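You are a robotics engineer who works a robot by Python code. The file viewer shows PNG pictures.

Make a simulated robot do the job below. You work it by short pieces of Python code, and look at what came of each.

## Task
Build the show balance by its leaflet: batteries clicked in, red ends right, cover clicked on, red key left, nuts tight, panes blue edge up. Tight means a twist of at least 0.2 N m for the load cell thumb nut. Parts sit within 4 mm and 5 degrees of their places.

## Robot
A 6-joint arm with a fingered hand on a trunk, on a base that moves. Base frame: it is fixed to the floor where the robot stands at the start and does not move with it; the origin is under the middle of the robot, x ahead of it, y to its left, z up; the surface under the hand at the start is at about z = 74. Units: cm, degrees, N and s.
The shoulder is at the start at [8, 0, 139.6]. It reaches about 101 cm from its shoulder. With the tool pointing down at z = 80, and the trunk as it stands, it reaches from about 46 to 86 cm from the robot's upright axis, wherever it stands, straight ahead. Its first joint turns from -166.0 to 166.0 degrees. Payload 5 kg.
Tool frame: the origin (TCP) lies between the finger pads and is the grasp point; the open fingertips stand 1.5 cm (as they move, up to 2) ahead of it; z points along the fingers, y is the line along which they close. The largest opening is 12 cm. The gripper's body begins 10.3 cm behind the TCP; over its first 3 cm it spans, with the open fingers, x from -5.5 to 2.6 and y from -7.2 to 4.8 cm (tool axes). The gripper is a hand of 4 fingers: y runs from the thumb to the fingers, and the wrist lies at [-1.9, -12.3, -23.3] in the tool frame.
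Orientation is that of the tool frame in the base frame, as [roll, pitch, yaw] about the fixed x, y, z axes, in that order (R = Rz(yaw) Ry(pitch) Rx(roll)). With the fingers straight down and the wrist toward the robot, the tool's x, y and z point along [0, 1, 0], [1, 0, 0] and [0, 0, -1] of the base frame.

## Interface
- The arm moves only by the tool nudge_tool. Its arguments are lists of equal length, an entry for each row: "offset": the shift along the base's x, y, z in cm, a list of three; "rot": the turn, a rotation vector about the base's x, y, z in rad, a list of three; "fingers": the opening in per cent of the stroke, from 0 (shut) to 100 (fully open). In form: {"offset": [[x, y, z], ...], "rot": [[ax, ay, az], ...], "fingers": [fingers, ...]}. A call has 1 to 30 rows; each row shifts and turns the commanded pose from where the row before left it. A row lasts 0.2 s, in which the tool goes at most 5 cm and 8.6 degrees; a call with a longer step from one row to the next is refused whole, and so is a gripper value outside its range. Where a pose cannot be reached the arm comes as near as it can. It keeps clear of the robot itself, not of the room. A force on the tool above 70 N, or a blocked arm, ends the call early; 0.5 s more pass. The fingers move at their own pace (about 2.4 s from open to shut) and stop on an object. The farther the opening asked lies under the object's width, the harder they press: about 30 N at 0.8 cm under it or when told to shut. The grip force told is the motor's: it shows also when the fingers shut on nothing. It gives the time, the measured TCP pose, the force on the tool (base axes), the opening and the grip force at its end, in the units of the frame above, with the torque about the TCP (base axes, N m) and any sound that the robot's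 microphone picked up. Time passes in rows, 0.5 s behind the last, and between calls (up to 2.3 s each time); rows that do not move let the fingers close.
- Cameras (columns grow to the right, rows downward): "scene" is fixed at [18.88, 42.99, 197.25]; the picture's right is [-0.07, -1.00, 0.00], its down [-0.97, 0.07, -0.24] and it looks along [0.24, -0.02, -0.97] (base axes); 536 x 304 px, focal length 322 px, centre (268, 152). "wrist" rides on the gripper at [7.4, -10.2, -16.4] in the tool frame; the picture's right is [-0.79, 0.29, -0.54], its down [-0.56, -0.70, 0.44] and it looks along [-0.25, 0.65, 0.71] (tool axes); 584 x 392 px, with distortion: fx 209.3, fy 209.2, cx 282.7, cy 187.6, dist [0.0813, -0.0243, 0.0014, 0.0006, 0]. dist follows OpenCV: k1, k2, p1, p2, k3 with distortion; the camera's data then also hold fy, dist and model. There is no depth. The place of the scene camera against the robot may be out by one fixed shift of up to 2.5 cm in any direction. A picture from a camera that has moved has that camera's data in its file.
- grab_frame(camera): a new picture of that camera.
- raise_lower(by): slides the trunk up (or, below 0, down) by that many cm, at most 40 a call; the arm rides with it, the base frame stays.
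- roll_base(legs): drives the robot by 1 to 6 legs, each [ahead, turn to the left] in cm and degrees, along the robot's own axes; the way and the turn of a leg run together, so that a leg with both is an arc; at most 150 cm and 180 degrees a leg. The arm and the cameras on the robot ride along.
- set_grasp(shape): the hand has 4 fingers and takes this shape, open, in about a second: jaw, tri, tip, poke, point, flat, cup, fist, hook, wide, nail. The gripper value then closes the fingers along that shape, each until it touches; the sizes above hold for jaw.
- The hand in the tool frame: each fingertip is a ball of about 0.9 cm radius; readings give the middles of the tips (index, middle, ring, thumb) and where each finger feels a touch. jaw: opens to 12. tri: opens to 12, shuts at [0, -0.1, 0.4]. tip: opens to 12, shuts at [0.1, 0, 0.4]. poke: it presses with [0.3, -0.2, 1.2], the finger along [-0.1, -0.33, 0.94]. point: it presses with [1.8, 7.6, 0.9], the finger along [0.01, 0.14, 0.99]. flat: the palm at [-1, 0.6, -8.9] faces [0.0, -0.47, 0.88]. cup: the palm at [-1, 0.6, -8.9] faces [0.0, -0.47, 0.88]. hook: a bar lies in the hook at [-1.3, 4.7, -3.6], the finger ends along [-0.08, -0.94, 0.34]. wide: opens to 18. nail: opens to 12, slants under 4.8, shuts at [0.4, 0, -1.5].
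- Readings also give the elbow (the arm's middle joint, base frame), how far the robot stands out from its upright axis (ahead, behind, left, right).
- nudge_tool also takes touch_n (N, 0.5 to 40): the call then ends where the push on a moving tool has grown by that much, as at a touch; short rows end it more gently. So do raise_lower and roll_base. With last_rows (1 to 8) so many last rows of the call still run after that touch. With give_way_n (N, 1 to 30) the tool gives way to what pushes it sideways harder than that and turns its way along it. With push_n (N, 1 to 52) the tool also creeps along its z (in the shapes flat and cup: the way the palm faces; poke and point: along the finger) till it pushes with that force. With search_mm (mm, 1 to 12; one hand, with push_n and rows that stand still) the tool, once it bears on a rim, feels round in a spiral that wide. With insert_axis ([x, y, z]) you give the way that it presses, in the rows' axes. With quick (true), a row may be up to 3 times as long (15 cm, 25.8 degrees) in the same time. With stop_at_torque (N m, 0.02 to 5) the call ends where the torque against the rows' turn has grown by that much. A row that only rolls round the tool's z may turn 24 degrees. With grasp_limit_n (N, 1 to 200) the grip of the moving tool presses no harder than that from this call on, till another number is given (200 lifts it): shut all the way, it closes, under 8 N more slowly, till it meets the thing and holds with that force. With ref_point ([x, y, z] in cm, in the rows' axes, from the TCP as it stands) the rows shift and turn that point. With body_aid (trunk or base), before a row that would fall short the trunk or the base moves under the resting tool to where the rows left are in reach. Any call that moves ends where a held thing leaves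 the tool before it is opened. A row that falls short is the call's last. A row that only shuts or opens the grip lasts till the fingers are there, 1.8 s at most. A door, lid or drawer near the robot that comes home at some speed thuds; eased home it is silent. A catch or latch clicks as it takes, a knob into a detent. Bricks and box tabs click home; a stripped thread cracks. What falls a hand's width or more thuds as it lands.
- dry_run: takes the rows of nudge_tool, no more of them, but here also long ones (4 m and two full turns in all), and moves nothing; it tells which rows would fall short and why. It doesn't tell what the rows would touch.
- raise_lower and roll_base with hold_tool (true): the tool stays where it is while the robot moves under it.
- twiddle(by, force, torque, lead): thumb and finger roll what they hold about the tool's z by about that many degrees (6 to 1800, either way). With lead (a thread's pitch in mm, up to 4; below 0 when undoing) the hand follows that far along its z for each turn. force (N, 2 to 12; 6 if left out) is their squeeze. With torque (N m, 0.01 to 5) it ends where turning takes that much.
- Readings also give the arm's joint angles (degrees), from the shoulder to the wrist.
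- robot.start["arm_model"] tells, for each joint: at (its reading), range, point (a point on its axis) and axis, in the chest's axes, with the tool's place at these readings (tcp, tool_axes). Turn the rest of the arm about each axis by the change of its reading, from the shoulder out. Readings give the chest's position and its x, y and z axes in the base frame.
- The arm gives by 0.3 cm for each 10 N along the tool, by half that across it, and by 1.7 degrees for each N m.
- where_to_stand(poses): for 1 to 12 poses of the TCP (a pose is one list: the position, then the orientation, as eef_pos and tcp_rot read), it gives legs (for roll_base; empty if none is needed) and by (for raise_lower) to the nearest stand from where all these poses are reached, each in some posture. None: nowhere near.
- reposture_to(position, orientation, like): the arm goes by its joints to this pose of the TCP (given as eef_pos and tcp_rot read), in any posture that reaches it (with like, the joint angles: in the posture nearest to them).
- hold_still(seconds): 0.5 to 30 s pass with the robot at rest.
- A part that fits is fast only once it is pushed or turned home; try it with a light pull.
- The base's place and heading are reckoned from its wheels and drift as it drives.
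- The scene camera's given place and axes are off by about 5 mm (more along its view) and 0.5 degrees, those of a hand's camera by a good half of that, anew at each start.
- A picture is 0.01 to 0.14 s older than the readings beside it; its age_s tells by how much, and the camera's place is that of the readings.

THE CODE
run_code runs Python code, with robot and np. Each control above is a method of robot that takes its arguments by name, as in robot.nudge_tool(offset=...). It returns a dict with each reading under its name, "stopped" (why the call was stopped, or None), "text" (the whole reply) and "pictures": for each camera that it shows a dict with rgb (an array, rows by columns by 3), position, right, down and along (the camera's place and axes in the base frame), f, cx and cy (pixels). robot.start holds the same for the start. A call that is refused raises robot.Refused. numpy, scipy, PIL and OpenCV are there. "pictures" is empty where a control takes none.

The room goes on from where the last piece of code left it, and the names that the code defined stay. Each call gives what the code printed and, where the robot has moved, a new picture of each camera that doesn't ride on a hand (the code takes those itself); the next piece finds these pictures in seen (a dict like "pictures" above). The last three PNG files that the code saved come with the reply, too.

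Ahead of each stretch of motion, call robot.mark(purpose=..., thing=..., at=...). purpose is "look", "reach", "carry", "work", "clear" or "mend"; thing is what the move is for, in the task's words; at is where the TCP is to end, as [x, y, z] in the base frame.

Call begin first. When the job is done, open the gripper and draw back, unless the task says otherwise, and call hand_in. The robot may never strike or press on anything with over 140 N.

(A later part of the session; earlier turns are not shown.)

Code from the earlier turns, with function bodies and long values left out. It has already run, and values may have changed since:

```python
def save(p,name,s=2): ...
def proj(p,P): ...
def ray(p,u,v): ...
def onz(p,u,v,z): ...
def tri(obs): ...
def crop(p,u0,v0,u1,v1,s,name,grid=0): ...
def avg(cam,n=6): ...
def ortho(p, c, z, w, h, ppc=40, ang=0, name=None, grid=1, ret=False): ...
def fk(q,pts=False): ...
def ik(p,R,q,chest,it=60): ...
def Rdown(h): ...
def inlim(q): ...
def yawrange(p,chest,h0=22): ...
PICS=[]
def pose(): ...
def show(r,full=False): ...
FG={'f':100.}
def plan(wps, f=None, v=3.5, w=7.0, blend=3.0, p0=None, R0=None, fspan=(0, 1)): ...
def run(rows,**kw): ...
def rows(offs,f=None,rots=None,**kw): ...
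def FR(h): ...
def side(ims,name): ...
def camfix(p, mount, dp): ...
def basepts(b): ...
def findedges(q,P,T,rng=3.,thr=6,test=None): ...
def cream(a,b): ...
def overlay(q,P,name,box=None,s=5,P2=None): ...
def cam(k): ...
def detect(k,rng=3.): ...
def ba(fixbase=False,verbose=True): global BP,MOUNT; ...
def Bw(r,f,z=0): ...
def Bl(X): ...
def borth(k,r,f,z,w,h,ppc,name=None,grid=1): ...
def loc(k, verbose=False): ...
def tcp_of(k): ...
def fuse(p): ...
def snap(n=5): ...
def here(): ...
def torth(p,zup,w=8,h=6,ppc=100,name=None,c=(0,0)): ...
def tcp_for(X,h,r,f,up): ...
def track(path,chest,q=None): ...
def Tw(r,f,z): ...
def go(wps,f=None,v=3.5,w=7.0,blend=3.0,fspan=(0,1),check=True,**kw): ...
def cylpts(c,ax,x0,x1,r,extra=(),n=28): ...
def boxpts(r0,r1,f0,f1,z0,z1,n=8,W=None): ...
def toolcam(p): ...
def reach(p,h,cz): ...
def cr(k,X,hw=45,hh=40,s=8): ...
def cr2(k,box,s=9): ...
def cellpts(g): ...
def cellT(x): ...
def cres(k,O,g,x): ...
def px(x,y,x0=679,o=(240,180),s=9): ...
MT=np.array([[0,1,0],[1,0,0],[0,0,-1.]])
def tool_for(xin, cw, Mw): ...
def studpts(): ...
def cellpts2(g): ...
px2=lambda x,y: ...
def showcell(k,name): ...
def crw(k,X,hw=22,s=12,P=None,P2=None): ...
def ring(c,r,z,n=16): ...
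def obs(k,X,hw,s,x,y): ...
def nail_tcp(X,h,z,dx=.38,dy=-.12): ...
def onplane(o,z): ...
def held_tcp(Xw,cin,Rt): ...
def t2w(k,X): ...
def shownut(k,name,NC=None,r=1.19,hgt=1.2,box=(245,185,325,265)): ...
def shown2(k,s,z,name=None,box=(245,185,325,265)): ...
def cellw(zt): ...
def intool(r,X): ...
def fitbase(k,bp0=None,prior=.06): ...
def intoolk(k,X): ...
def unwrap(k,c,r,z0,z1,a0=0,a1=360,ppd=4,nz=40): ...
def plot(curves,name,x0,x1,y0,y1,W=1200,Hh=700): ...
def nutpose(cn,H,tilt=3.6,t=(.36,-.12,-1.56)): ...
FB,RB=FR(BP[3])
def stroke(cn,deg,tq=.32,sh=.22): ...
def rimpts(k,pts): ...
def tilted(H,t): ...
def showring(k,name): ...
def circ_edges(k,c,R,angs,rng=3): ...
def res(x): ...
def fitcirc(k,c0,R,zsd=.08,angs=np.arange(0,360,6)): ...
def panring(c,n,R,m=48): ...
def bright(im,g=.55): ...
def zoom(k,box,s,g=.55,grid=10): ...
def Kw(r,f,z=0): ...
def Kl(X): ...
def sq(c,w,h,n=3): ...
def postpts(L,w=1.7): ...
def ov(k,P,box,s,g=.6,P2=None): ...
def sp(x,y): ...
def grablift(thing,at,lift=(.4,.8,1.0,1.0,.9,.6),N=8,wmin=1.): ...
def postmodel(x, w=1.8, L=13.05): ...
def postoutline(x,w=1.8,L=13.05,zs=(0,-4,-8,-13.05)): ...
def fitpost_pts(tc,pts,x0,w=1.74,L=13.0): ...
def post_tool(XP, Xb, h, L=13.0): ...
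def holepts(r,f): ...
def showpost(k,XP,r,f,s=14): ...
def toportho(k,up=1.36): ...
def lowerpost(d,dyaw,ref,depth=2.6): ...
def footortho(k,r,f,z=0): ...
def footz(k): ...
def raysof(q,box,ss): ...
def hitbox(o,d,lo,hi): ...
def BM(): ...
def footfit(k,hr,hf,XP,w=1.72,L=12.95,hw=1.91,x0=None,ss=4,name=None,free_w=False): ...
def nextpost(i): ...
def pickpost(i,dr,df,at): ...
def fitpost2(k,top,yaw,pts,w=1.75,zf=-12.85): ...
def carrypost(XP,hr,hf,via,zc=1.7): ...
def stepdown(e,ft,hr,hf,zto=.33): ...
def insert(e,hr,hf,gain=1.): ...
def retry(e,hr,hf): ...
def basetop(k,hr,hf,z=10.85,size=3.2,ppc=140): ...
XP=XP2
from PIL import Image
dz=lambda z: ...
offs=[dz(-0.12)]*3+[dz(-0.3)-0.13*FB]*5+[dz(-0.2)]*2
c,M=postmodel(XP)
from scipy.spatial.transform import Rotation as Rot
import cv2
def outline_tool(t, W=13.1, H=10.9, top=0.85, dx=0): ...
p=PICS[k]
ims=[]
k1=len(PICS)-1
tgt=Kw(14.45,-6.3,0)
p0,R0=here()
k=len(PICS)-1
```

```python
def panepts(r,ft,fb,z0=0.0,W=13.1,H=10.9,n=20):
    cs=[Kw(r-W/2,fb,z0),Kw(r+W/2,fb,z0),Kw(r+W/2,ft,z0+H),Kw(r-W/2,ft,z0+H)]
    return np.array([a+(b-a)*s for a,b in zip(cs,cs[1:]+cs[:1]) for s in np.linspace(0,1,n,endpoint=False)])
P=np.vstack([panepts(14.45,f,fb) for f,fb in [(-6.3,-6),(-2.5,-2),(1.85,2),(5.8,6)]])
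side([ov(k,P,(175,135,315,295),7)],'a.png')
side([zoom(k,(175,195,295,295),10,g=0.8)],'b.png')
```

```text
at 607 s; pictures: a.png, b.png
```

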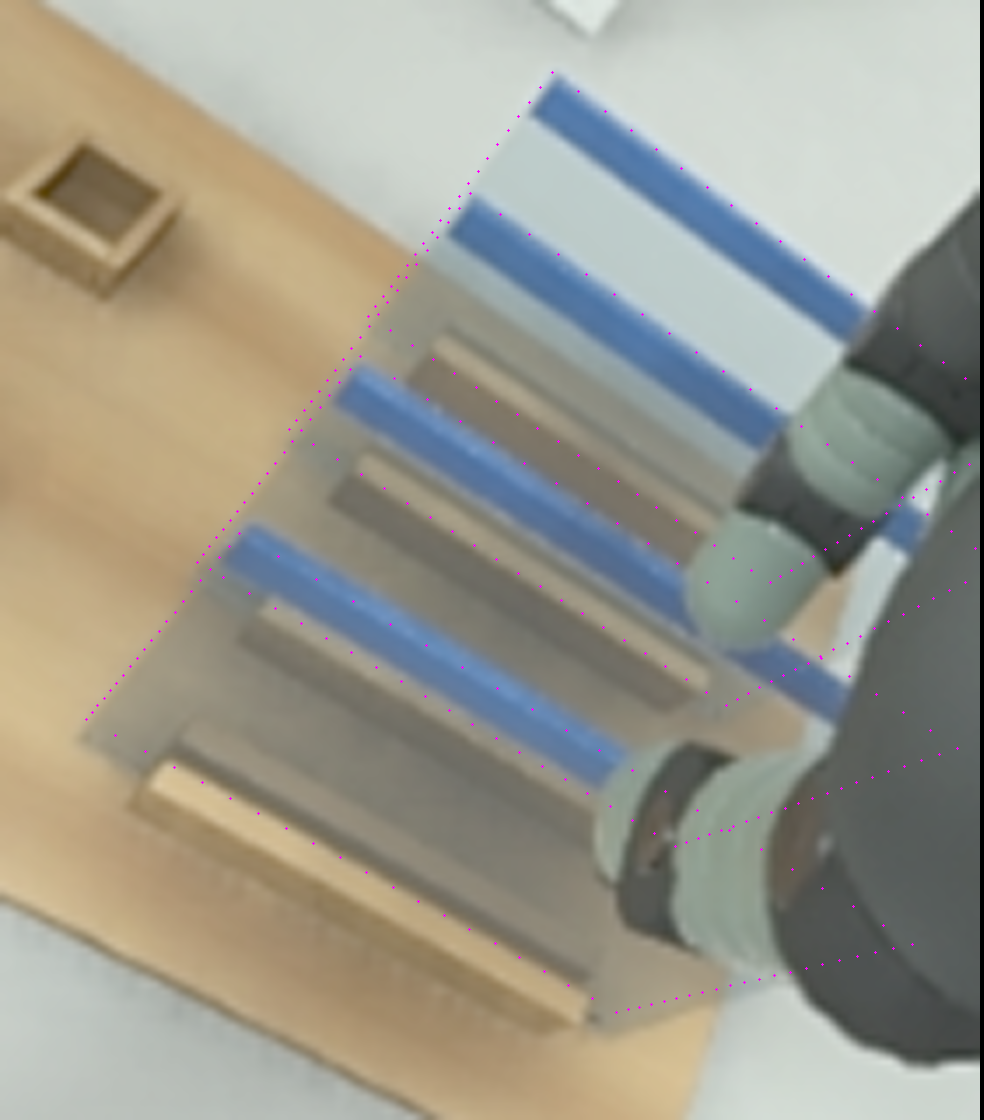

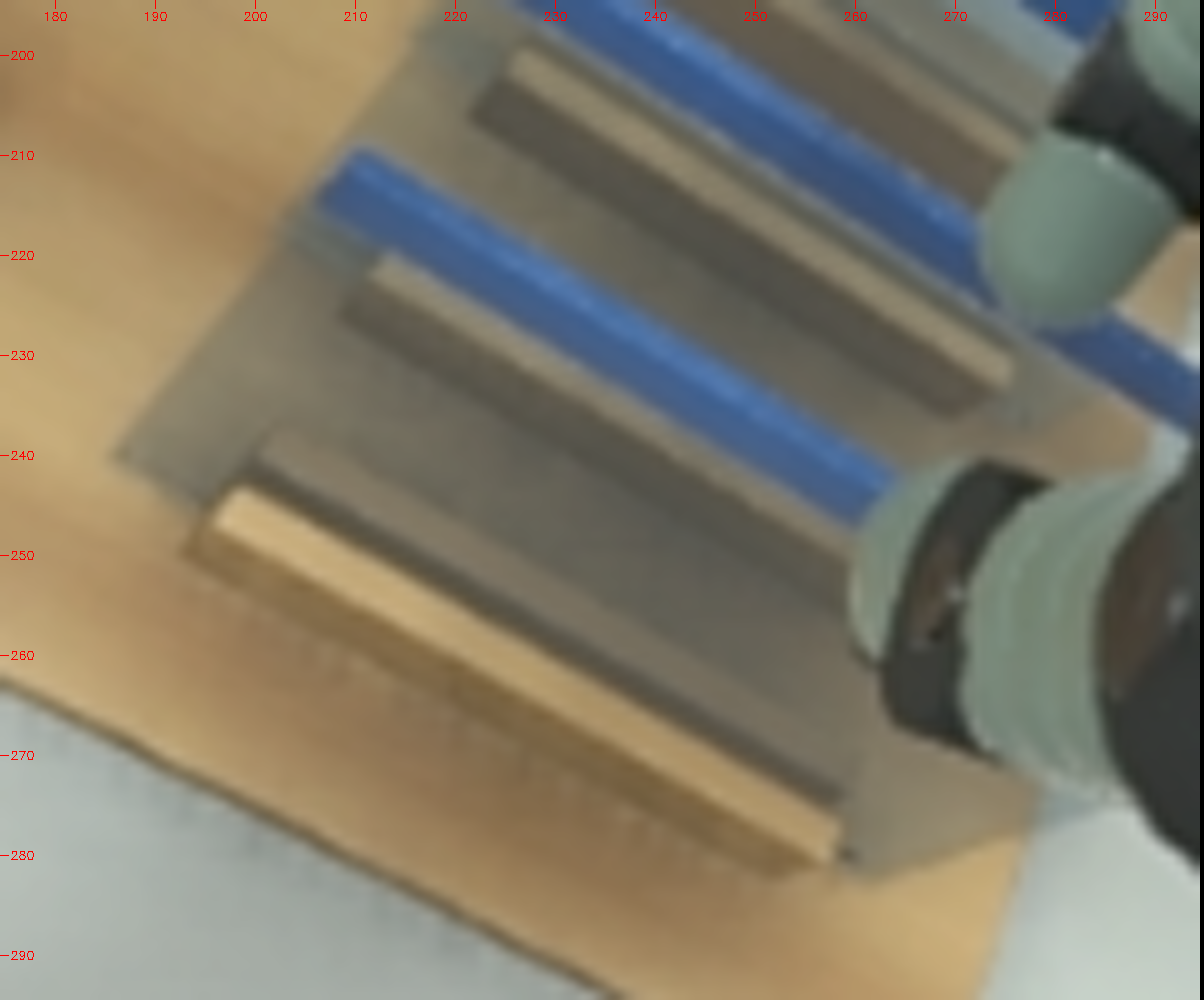

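```python
C=cam(k)
for uv in [(185.2,240.3),(260.3,283.2)]:
    print(Kl(onplane((C,*uv),74.82)))
for uv in [(210.5,208.8),(208.8,211.3),(205.8,214.7),(264,242),(260.5,247.3)]:
    print(uv,[Kl(onplane((C,*uv),74.82+z)).round(2) for z in (9.8,10.8,11.0)])
print(Kl(here()[0]),Kl(C['position']))
# earlier pictures that see the panes
for j in range(120,len(PICS)):
    p=cam(j); X=Kw(7.9,-6.3,10.9); 
    u=proj(p,X) if True else None
    print(j,np.round(u,0),Kl(p['position']).round(1)) if np.linalg.norm(p['position']-X)<38 else None
```

```text
[ 7.964 -6.449  0.   ]
[20.877 -6.685  0.   ]
(210.5, 208.8) [array([ 7.99, -5.46,  9.8 ]), array([ 7.95, -5.96, 10.8 ]), array([ 7.95, -6.06, 11.  ])]
(208.8, 211.3) [array([ 7.99, -5.81,  9.8 ]), array([ 7.95, -6.3 , 10.8 ]), array([ 7.95, -6.4 , 11.  ])]
(205.8, 214.7) [array([ 7.93, -6.32,  9.8 ]), array([ 7.9 , -6.79, 10.8 ]), array([ 7.89, -6.88, 11.  ])]
(264, 242) [array([15.3 , -5.54,  9.8 ]), array([14.93, -6.04, 10.8 ]), array([14.86, -6.14, 11.  ])]
(260.5, 247.3) [array([15.14, -6.33,  9.8 ]), array([14.78, -6.79, 10.8 ]), array([14.71, -6.89, 11.  ])]
[14.436 -6.54  15.162] [  7.133 -16.661  31.902]
123 [323. 412.] [-11.9  -6.   32.5]
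124 [361. 430.] [-11.8  -6.2  28.4]
125 [320. 411.] [-11.7  -6.3  33.1]
135 [339. 308.] [-12.5 -13.8  31.8]
136 [362. 308.] [-12.5 -13.6  28.4]
137 [330. 310.] [-12.4 -13.5  33.3]
143 [285. 384.] [-6.7 -5.5 32. ]
144 [312. 397.] [-6.7 -5.6 28.2]
145 [277. 381.] [-6.8 -5.7 33.3]
151 [298. 285.] [ -6.5 -13.6  32. ]
152 [322. 282.] [ -6.7 -13.5  28.4]
153 [294. 287.] [ -6.8 -13.5  33.3]
164 [209. 211.] [  7.1 -16.7  31.9]
at 607 s; pictures: none, as the robot has not moved
```

```python
X=Kw(7.95,-6.3,10.8)
js=[135,137,143,145,123,164]
side([crw(j,X,hw=14,s=14,P=np.array([X,Kw(7.95,-5.98,10.8),Kw(7.95,-6.3,9.8)])) for j in js[:3]],'a.png')
side([crw(j,X,hw=14,s=14,P=np.array([X,Kw(7.95,-5.98,10.8),Kw(7.95,-6.3,9.8)])) for j in js[3:]],'b.png')
side([ov(j,panepts(14.45,-6.3,-6.5,H=10.8),(230,220,420,392),4) for j in (137,153)],'c.png')
```

```text
Traceback (most recent call last):
  File "code207", line 4, in <module>
    side([crw(j,X,hw=14,s=14,P=np.array([X,Kw(7.95,-5.98,10.8),Kw(7.95,-6.3,9.8)])) for j in js[3:]],'b.png')
          ~~~^^^^^^^^^^^^^^^^^^^^^^^^^^^^^^^^^^^^^^^^^^^^^^^^^^^^^^^^^^^^^^^^^^^^^^
  File "code100", line 4, in crw
    return overlay(q,np.array([X]) if P is None else P,None,box=(u0,v0,u0+2*hw,v0+2*hw),s=s,P2=P2)
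  File "code15", line 48, in overlay
    im=np.ascontiguousarray(cv2.resize(q['rgb'][box[1]:box[3],box[0]:box[2]],None,fx=s,fy=s,interpolation=cv2.INTER_CUBIC))
                            ~~~~~~~~~~^^^^^^^^^^^^^^^^^^^^^^^^^^^^^^^^^^^^^^^^^^^^^^^^^^^^^^^^^^^^^^^^^^^^^^^^^^^^^^^^^^^^
cv2.error: OpenCV(4.12.0) /io/opencv/modules/imgproc/src/resize.cpp:4208: error: (-215:Assertion failed) !ssize.empty() in function 'resize'
at 607 s; pictures: a.png
```

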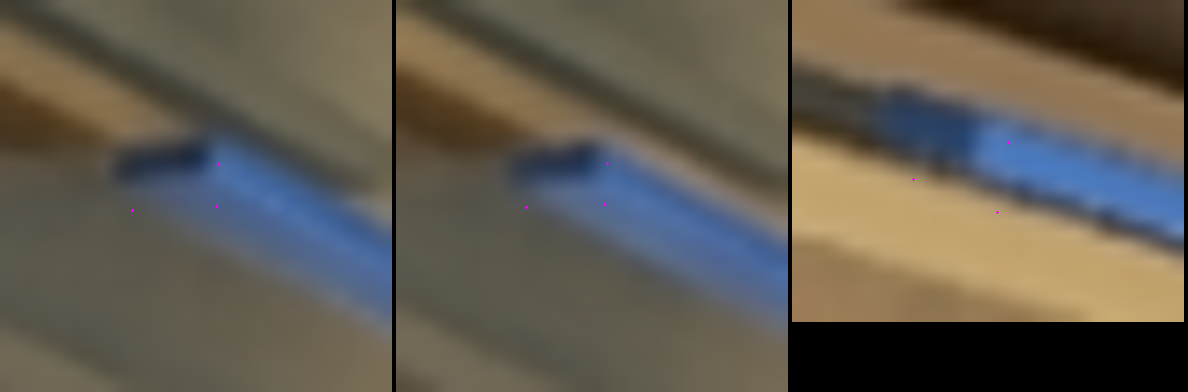

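```python
X0=Kw(7.96,-6.45,0)
side([crw(j,X0,hw=14,s=14,P=np.array([X0,Kw(7.96,-6.15,0),Kw(7.96,-6.45,1)])) for j in (135,137,143,164)],'a.png')
side([crw(j,X,hw=14,s=14,P=np.array([X,Kw(7.95,-5.98,10.8),Kw(7.95,-6.3,9.8)])) for j in (135,137,143,164)],'b.png')
```

```text
at 607 s; pictures: a.png, b.png
```

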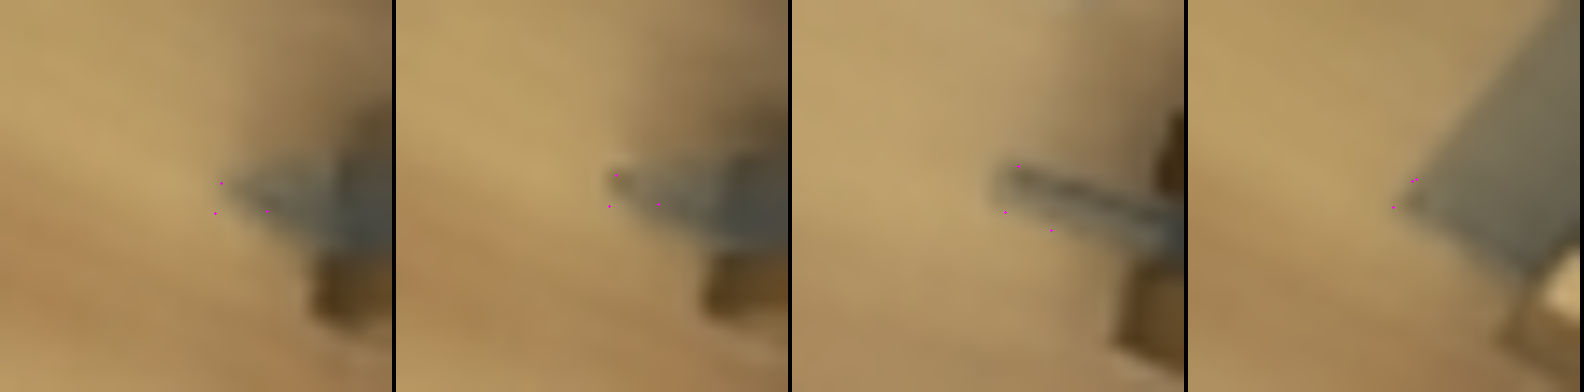

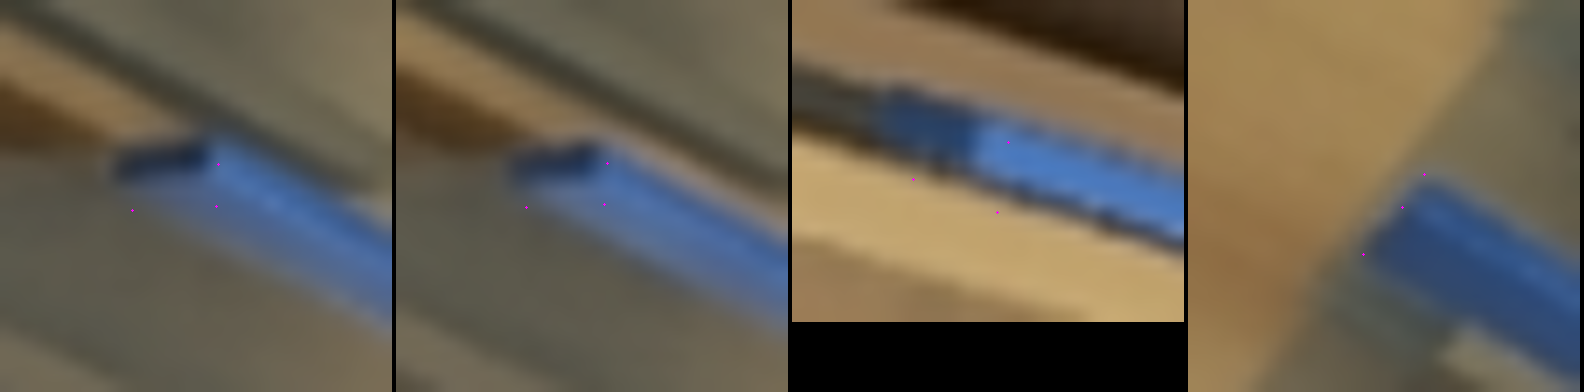

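```python
tg=Kw(14.42,-6.2,0); tg[2]=84.65
robot.mark(purpose='reach',thing='first pane',at=tg.round(1).tolist())
show(robot.set_grasp(shape='tri')); FG['f']=100
p0,R0=here()
hv=tg.copy(); hv[2]=87.9
n=11
offs=[(hv-p0)/n]*n
rot=Rot.from_matrix(Rdown(16.2)@R0.T).as_rotvec()
r=rows(offs+[dz(0)],list(np.linspace(90,12,n-1))+[12,12],rots=[rot/n]*n+[np.zeros(3)])
snap(7);k=len(PICS)-1
print(r['text'])
side([zoom(k,(160,140,380,320),5,g=0.8)],'a.png')
```

```text
t608.4 pos [65.99, -5.66, 89.95] h 17.0 z [-0.003, 0.003, -1.0] F [-0.1, -0.7, 0.5] M [0.01, 0.0, 0.01] w 11.25 gf 0.1 stop: None
    fingertips: [[1.05, 6.69, 0.42], [-1.2, 6.47, 0.56], [-3.32, -0.92, -6.54], [0.0, -6.66, 0.32]]
t611.3 pos [66.42, -5.54, 87.99] h 16.5 z [0.005, 0.003, -1.0] F [-0.7, 0.6, 0.9] M [-0.02, 0.01, 0.03] w 1.96 gf 3.4 stop: None
    fingertips: [[1.1, 1.69, 0.38], [-1.23, 1.7, 0.45], [-3.26, -0.83, -6.71], [0.0, -1.36, 0.19]]
    joints allow a turn about the tool's z of: [130.0, -110.0]
pic 165
time_s: 611.3
eef_pos: [66.42, -5.54, 87.99]
tcp_rot: [179.7, -0.1, 106.5]
force: [-0.7, 0.6, 0.9]
moment: [-0.02, 0.01, 0.03]
grip_width: 1.96
grasp_force: 3.4
shape: tri
fingertips: [[1.1, 1.69, 0.38], [-1.23, 1.7, 0.45], [-3.26, -0.83, -6.71], [0.0, -1.36, 0.19]]
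joint angles: [13.1, 16.3, 0.0, 94.4, 17.9, -77.8, -28.1]
elbow: [22.8, -3.4, 102.89]
joints allow a turn about the tool's z of: [130.0, -110.0]
trunk travel left (down, up): [-68.7, 15.3]
robot x, y, heading: [0.11, 0.06, 0.2]
stands out: [73.3, 29.6, 33.8, 33.8]
chest position: [-0.02, -0.01, 140.91]
chest axes: [[1.0, 0.0, 0.0], [0.0, 1.0, 0.0], [0.0, 0.0, 1.0]]
at 611 s; pictures: scene, a.png
```

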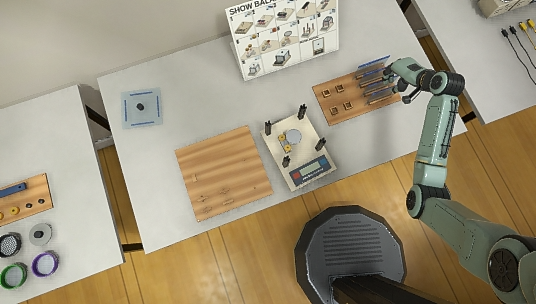

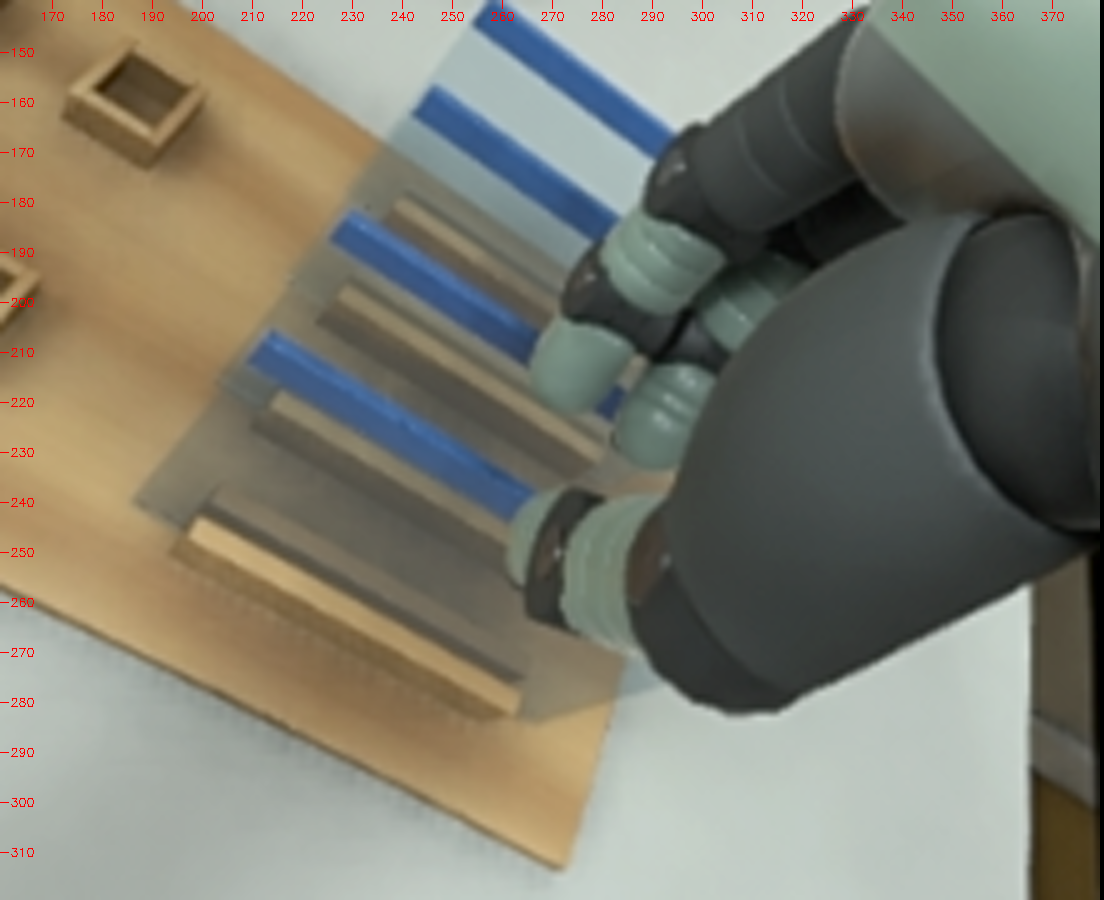

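```python
print(PICS[k]['tips'],PICS[k]['tp'],PICS[k]['tp0'])
side([zoom(k,(180,195,290,295),10,g=0.8)],'a.png')
r=robot.hold_still(seconds=0.5);show(r)
```

```text
[[1.1, 1.69, 0.38], [-1.23, 1.7, 0.45], [-3.26, -0.83, -6.71], [0.0, -1.36, 0.19]] [66.432 -5.496 87.965] [66.42 -5.54 87.99]
t611.8 pos [66.42, -5.54, 87.99] h 16.5 z [0.005, 0.003, -1.0] F [0.6, 0.3, 0.1] M [-0.05, 0.0, 0.01] w 1.42 gf 0.0 stop: None
    mean force: [-0.01, 0.18, -0.07]
    fingertips: [[1.02, 1.32, 0.44], [-1.13, 1.38, 0.26], [-3.28, -0.91, -6.94], [0.13, -0.78, 0.08]]
at 612 s; pictures: scene, a.png
```

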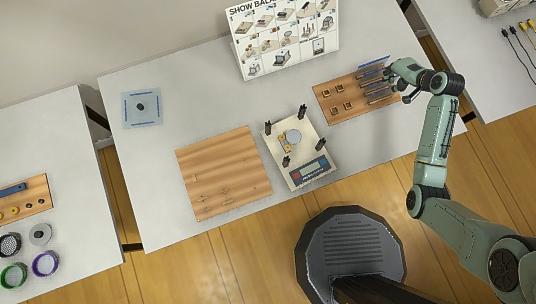

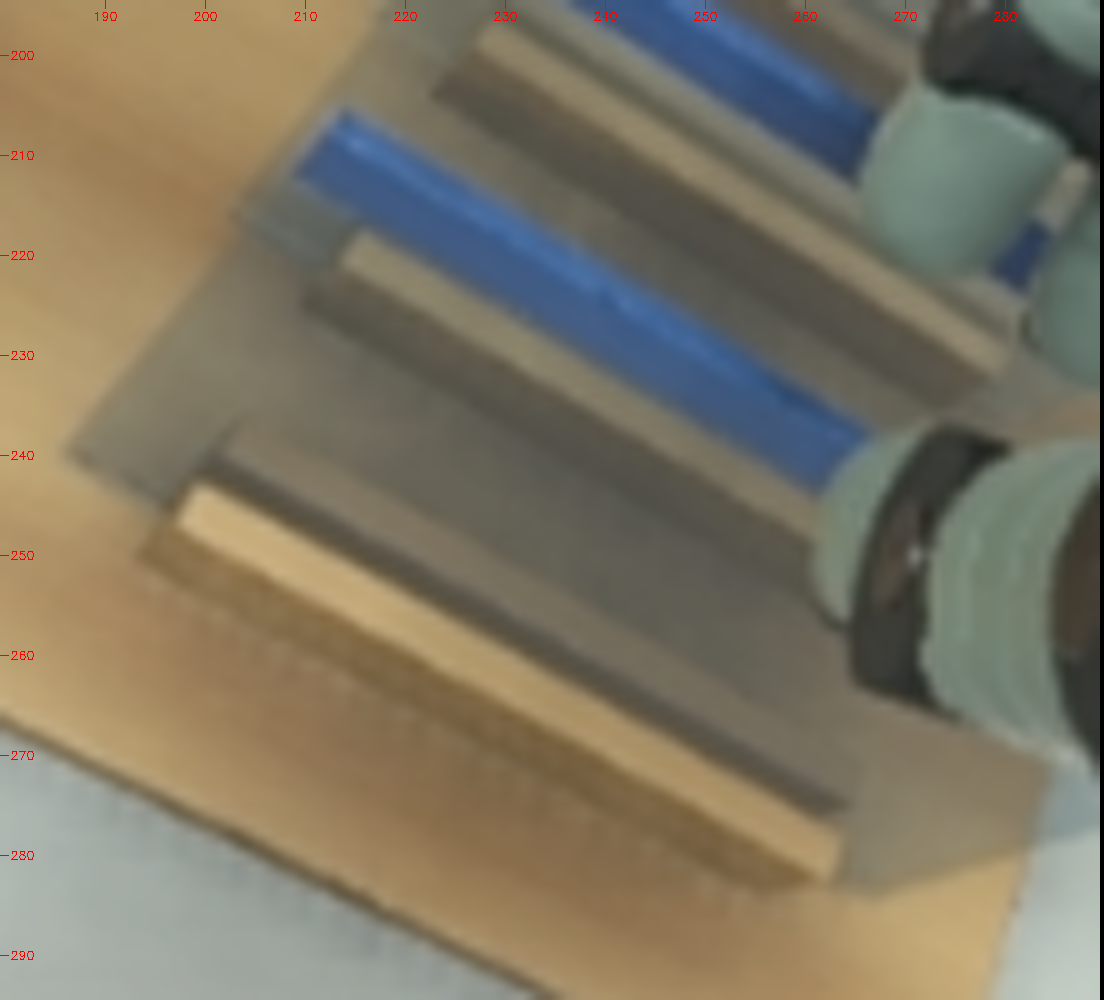

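```python
snap(7);k=len(PICS)-1
p=PICS[k];print(p['tips'])
def ballpts(k,cs,rad=0.9):
    p=PICS[k];C=cam(k);out=[]
    for c_ in cs:
        X=t2w(k,MT@np.array(c_)); v=X-C['position']; v/=np.linalg.norm(v)
        a=np.cross(v,[0,0,1]);a/=np.linalg.norm(a);b=np.cross(v,a)
        out+= [X+rad*(a*np.cos(t)+b*np.sin(t)) for t in np.linspace(0,2*np.pi,36,endpoint=False)]
    return np.array(out)
side([ov(j,ballpts(j,[PICS[j]['tips'][i] for i in (0,1,3)]),(245,190,315,270),10) for j in (k-1,k)],'a.png')
C=cam(k-1)
for uv in [(185.6,239.6),(265.5,284.6)]:
    print(Kl(onplane((C,*uv),74.82)))
for uv in [(214.0,205.0),(212.3,207.7),(208.8,212.2),(267,237.5)]:
    print(uv,[Kl(onplane((C,*uv),74.82+z)).round(2) for z in (9.6,10.6,10.8)])
print(Kl(PICS[k-1]['tp']))
```

```text
pic 166
[[1.02, 1.32, 0.44], [-1.13, 1.38, 0.26], [-3.28, -0.91, -6.94], [0.13, -0.78, 0.08]]
[ 7.845 -6.267  0.   ]
[20.812 -6.528  0.   ]
(214.0, 205.0) [array([ 7.93, -5.17,  9.6 ]), array([ 7.88, -5.72, 10.6 ]), array([ 7.87, -5.83, 10.8 ])]
(212.3, 207.7) [array([ 7.94, -5.53,  9.6 ]), array([ 7.88, -6.06, 10.6 ]), array([ 7.87, -6.17, 10.8 ])]
(208.8, 212.2) [array([ 7.89, -6.15,  9.6 ]), array([ 7.84, -6.64, 10.6 ]), array([ 7.84, -6.74, 10.8 ])]
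(267, 237.5) [array([14.7 , -5.22,  9.6 ]), array([14.32, -5.76, 10.6 ]), array([14.24, -5.87, 10.8 ])]
[14.36  -6.03  13.145]
at 612 s; pictures: a.png
```

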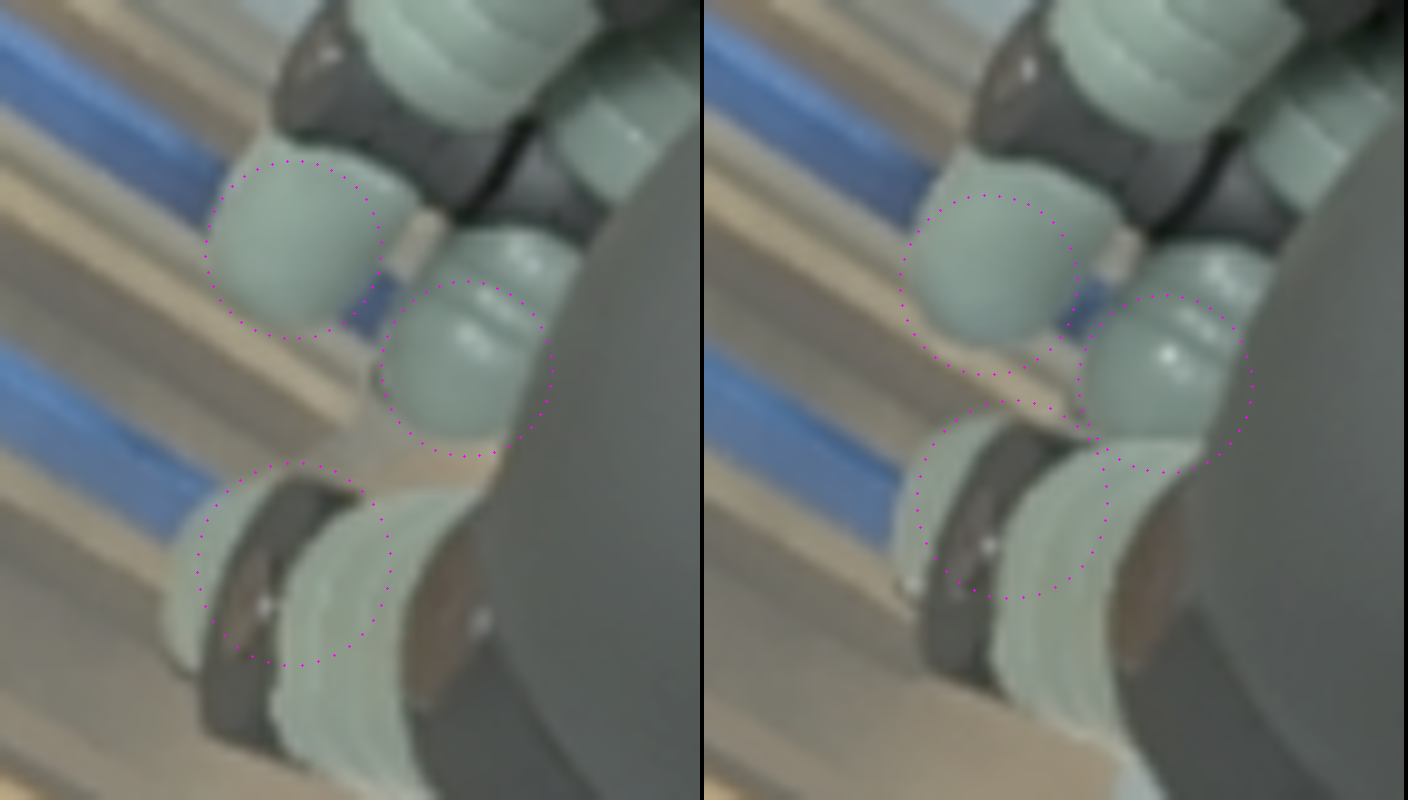

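```python
KF=Kw(0,1,0)-Kw(0,0,0); KR=Kw(1,0,0)-Kw(0,0,0)
d=-0.2*KF
r=rows([d/2+dz(-0.1),d/2+dz(-0.3),dz(-0.5),dz(-0.7),dz(-0.8),dz(-0.7),dz(-0.35)],[17]*7,touch_n=4)
snap(5);k=len(PICS)-1
side([zoom(k,(180,165,320,295),7,g=0.8)],'a.png')
```

```text
t613.8 pos [66.1, -5.48, 85.97] h 16.4 z [0.007, 0.002, -1.0] F [0.1, 0.3, 1.3] M [0.03, -0.06, -0.01] w 2.12 gf 0.1 stop: stopped in row 6: the force on the tool changed by as much as was asked; the commanded pose now lies on the row's line, as far along as the tool got
    fingertips: [[1.08, 1.94, 0.35], [-1.11, 1.89, 0.49], [-3.25, -0.76, -6.53], [0.06, -1.97, 0.3]]
    touch: [-, [-1.05, 3.8, 0.47], -, -]
    joints allow a turn about the tool's z of: [170.0, -100.0]
    stopped in row 6: the force on the tool changed by as much as was asked; the commanded pose now lies on the row's line, as far along as the tool got
pic 167
at 614 s; pictures: scene, a.png
```

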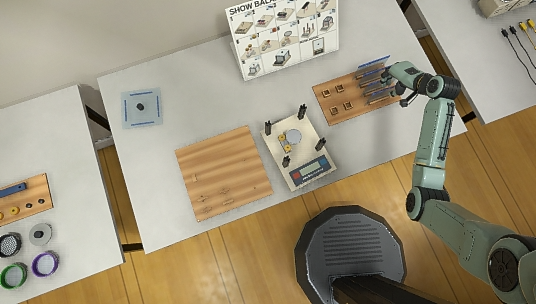

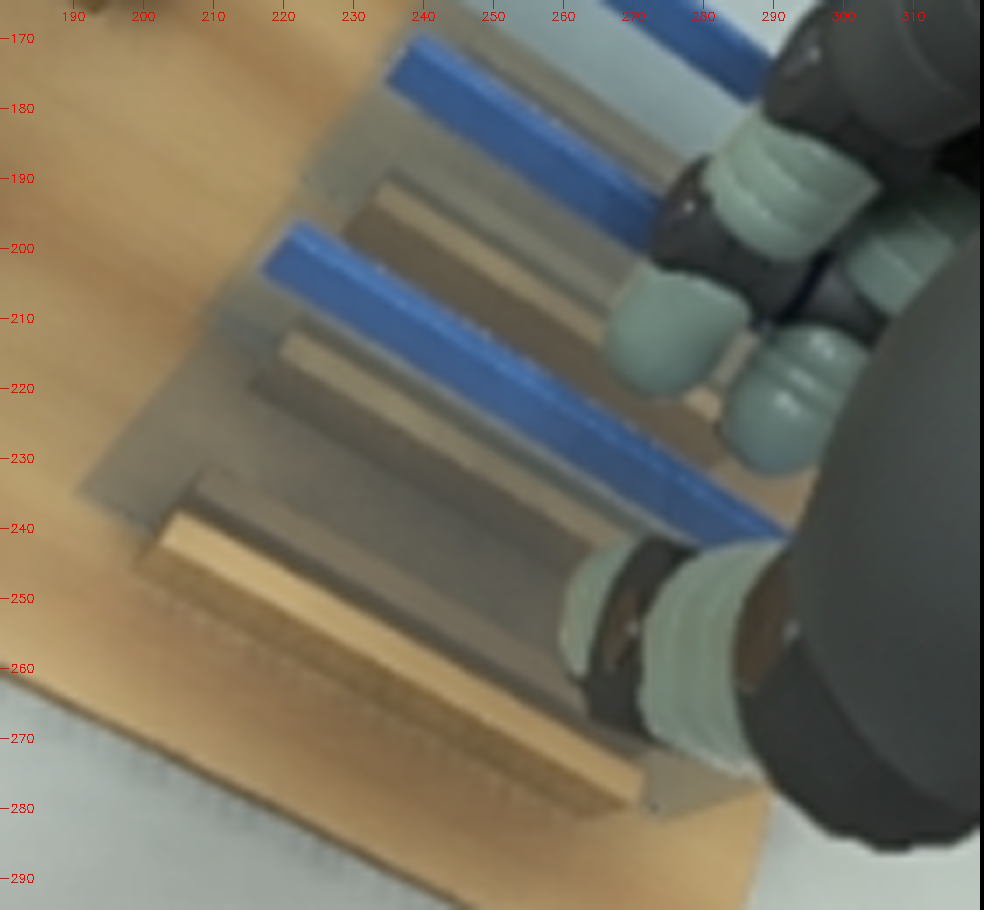

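```python
def onx(k,u,v,x):
    C=cam(k); d=ray(C,u,v); o=C['position']
    ot=MT@intoolk(k,o); dt=MT@intoolk(k,o+d)-ot
    return ot+dt*(x-ot[0])/dt[0]
def profile(k,x,name=None,y0=-7,y1=9,z0=-8,z1=3,ppc=60,slope=0):
    ys=np.arange(y0,y1,1/ppc); zs=np.arange(z0,z1,1/ppc)
    Y,Z=np.meshgrid(ys,zs)
    Pt=np.stack([x+slope*Y,Y,Z],-1).reshape(-1,3)
    X=t2w(k,(MT@Pt.T).T); uv=proj(cam(k),X).reshape(len(zs),len(ys),2).astype(np.float32)
    im=cv2.remap(bright(PICS[k]['rgb'],0.7),uv[...,0],uv[...,1],cv2.INTER_CUBIC)
    for y in range(y0,y1):
        cv2.line(im,(int((y-y0)*ppc),0),(int((y-y0)*ppc),8),(255,0,0),1);cv2.putText(im,str(y),(int((y-y0)*ppc),20),0,0.4,(255,0,0))
        for z in range(z0,z1): cv2.circle(im,(int((y-y0)*ppc),int((z-z0)*ppc)),1,(255,0,255),-1)
    for z in range(z0,z1): cv2.putText(im,str(z),(0,int((z-z0)*ppc)),0,0.4,(255,0,0))
    return im
side([profile(167,1.08),profile(164,0.27)],'a.png')
```

```text
at 614 s; pictures: a.png
```

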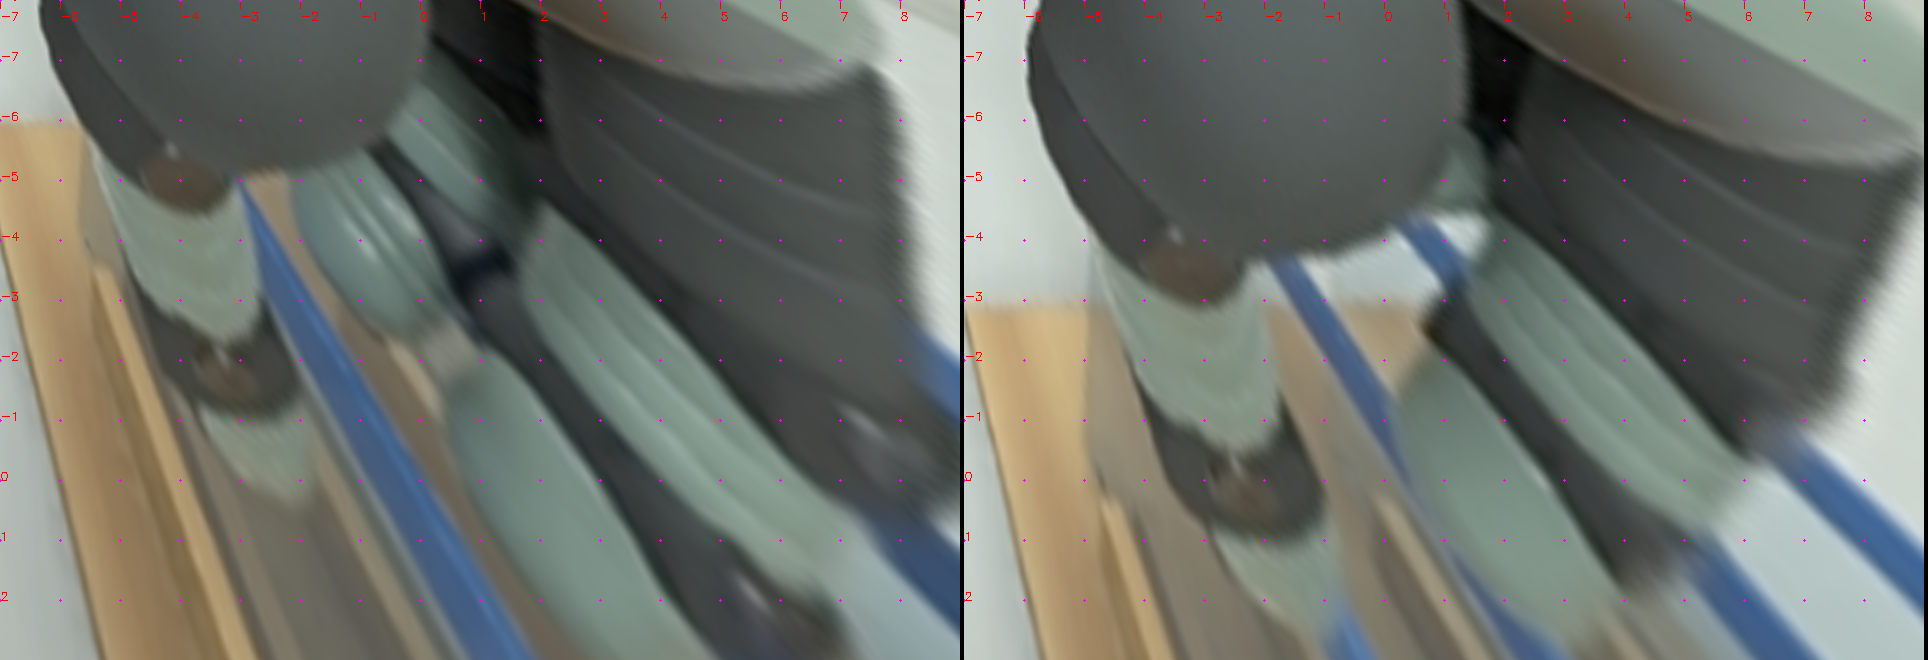

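```python
side([zoom(167,(250,130,380,290),6,g=0.6),zoom(164,(250,130,380,290),6,g=0.6)],'a.png')
for uv in [(273.5,212.5),(284,201),(292,190),(303,178)]: print(onx(167,*uv,1.08).round(2))
for uv in [(282,219),(290,207),(298,198),(307,187)]: print(onx(164,*uv,0.27).round(2), onx(164,*uv,0.6).round(2))
print(robot.start['arm_model'].keys() if isinstance(robot.start['arm_model'],dict) else robot.start['arm_model'])
```

```text
[1.08 1.66 0.75]
[1.08 2.   3.08]
[1.08 2.39 4.82]
[1.08 2.63 6.59]
[0.27 0.97 1.72] [0.6  0.77 1.25]
[0.27 1.56 3.81] [0.6  1.37 3.4 ]
[0.27 1.84 5.29] [0.6  1.66 4.92]
[0.27 2.18 6.81] [0.6  2.01 6.5 ]
dict_keys(['at', 'range', 'point', 'axis', 'slides', 'tcp', 'tool_axes'])
at 614 s; pictures: a.png
```

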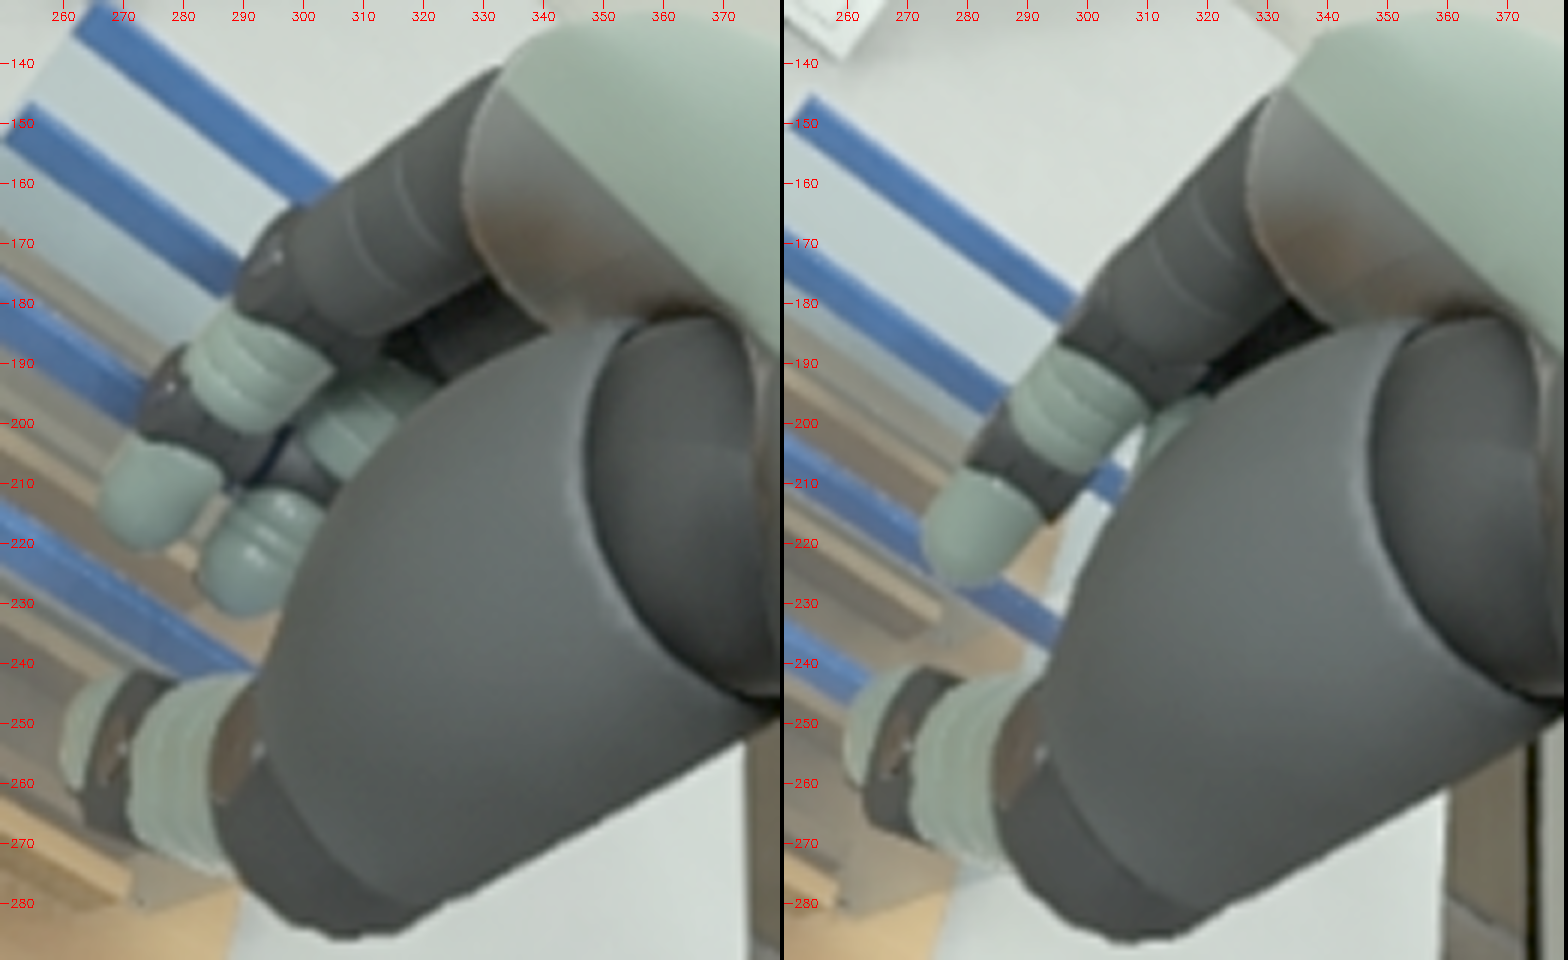

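```python
def w2t(k,X):
    o=t2w(k,np.zeros(3)); A=np.array([t2w(k,MT@e)-o for e in np.eye(3)])
    return (np.asarray(X)-o)@A.T
def tl2w(k,X): return t2w(k,(MT@np.asarray(X).T).T)
def tray(k,u,v):
    C=cam(k); d=ray(C,u,v); o=w2t(k,C['position']); return o,w2t(k,C['position']+d)-o
def onx(k,u,v,x):
    o,d=tray(k,u,v); return o+d*(x-o[0])/d[0]
print(tray(167,273.5,212.5))
for uv in [(273.5,212.5),(283,200),(292,190),(301,177)]: print(onx(167,*uv,1.08).round(2),onx(167,*uv,0.9).round(2))
for uv in [(282,219),(291,207),(299,198),(308,187)]: print(onx(164,*uv,0.27).round(2), onx(164,*uv,0.5).round(2))
print('thumb')
for uv in [(269,253),(273,255),(281,258),(300,262)]: print(onx(167,*uv,0.06).round(2), onx(167,*uv,0.4).round(2))
```

```text
(array([  7.391, -10.151, -16.684]), array([-0.282,  0.553,  0.784]))
[1.08 2.21 0.85] [0.9  2.57 1.35]
[ 1.08  3.33 -0.39] [0.9  3.72 0.07]
[ 1.08  4.01 -1.73] [ 0.9   4.41 -1.3 ]
[ 1.08  5.28 -2.76] [ 0.9   5.72 -2.36]
[ 0.27  1.41 -0.08] [ 0.5   1.04 -0.62]
[ 0.27  2.46 -1.19] [ 0.5   2.05 -1.69]
[ 0.27  3.1  -2.28] [ 0.5   2.67 -2.74]
[ 0.27  3.95 -3.4 ] [ 0.5   3.5  -3.83]
thumb
[ 0.06 -2.    0.6 ] [ 0.4  -2.38 -0.2 ]
[ 0.06 -2.43 -0.39] [ 0.4  -2.79 -1.15]
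[ 0.06 -3.08 -2.05] [ 0.4  -3.41 -2.73]
[ 0.06 -4.   -4.94] [ 0.4  -4.29 -5.48]
at 614 s; pictures: none, as the robot has not moved
```

```python
def kortho(k,z,r0=6,r1=23,f0=-9,f1=9,ppc=50):
    rs=np.arange(r0,r1,1/ppc); fs=np.arange(f1,f0,-1/ppc)
    Rr,Ff=np.meshgrid(rs,fs)
    X=Kw(0,0,z)+Rr.reshape(-1,1)*KR+Ff.reshape(-1,1)*KF
    uv=proj(cam(k),X).reshape(len(fs),len(rs),2).astype(np.float32)
    im=cv2.remap(PICS[k]['rgb'],uv[...,0],uv[...,1],cv2.INTER_CUBIC)
    for y in range(r0,r1):
        cv2.putText(im,str(y),(int((y-r0)*ppc),12),0,0.4,(255,0,0))
        for z_ in range(f0,f1+1): cv2.circle(im,(int((y-r0)*ppc),int((f1-z_)*ppc)),1,(255,0,255),-1)
    for z_ in range(f0,f1): cv2.putText(im,str(z_),(0,int((f1-z_)*ppc)),0,0.4,(255,0,0))
    return im
def blueedges(k,z,rs=(9,10.5,12,13.5),f0=-9,f1=9):
    out={}
    fs=np.arange(f0,f1,0.02)
    for r_ in rs:
        pr=0
        for dr in np.linspace(-0.4,0.4,9):
            X=Kw(r_+dr,0,z)+fs[:,None]*KF
            uv=proj(cam(k),X).astype(np.float32)
            c_=cv2.remap(PICS[k]['rgb'].astype(np.float32),uv[None,:,0],uv[None,:,1],cv2.INTER_LINEAR)[0]
            pr=pr+(c_[:,2]-c_[:,0])/9
        b=pr>32
        e=np.nonzero(b[1:]!=b[:-1])[0]
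        out[r_]=[(round(fs[i],2),'+' if b[i+1] else '-') for i in e]
        print(r_,' '.join(f'{a}{s}' for a,s in out[r_]))
for j in (164,165,167): print(j); blueedges(j,10.67)
side([kortho(165,10.67),kortho(167,10.67)],'a.png')
for cz in (140.9,148,150.5):
    print(cz,[reach(Kw(14.4,f,9.7),16.5,cz) for f in (5.8,1.85,-2.5,-6.3)])
```

```text
164
9 -6.72+ -5.92- -3.42+ -2.42- 0.68+ 2.28- 4.46+ 6.22-
10.5 -6.72+ -5.9- -3.44+ -2.4- 0.68+ 2.28- 4.46+ 6.22-
12 -6.74+ -5.88- -3.42+ -2.44- 0.66+ 2.28- 4.44+ 6.22-
13.5 -6.76+ -5.9- -3.4+ -2.48- 0.7+ 2.26- 4.44+ 6.2-
165
9 -6.68+ -5.8- -3.34+ -2.3- 0.7+ 2.4- 4.5+ 6.36-
10.5 -6.68+ -5.78- -3.36+ -2.3- 0.7+ 2.4- 4.48+ 6.36-
12 -6.7+ -5.78- -3.3+ -2.32- 0.74+ 2.38- 4.48+ 6.34-
13.5 -6.68+ -5.86- 1.18+ 2.3- 4.46+ 6.36-
167
9 -6.92+ -5.92- -3.34+ -2.08- 0.4+ 2.24- 4.16+ 6.18-
10.5 -6.92+ -5.94- -3.34+ -2.1- 0.38+ 2.24- 4.16+ 6.16-
12 -6.92+ -5.94- -3.2+ -2.2- 0.44+ 2.22- 4.12+ 6.16-
13.5 -6.88+ -5.98- 4.22+ 6.18-
140.9 [(64, -62, 0.0, True), (74, -66, 0.0, True), (83, -70, 0.0, True), (90, -73, 0.0, True)]
148 [(48, -49, 0.0, True), (61, -54, 0.0, True), (71, -59, 0.0, True), (79, -62, 0.0, True)]
150.5 [(40, -43, 0.0, True), (55, -50, 0.0, True), (66, -55, 0.0, True), (74, -58, 0.0, True)]
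at 614 s; pictures: a.png
```

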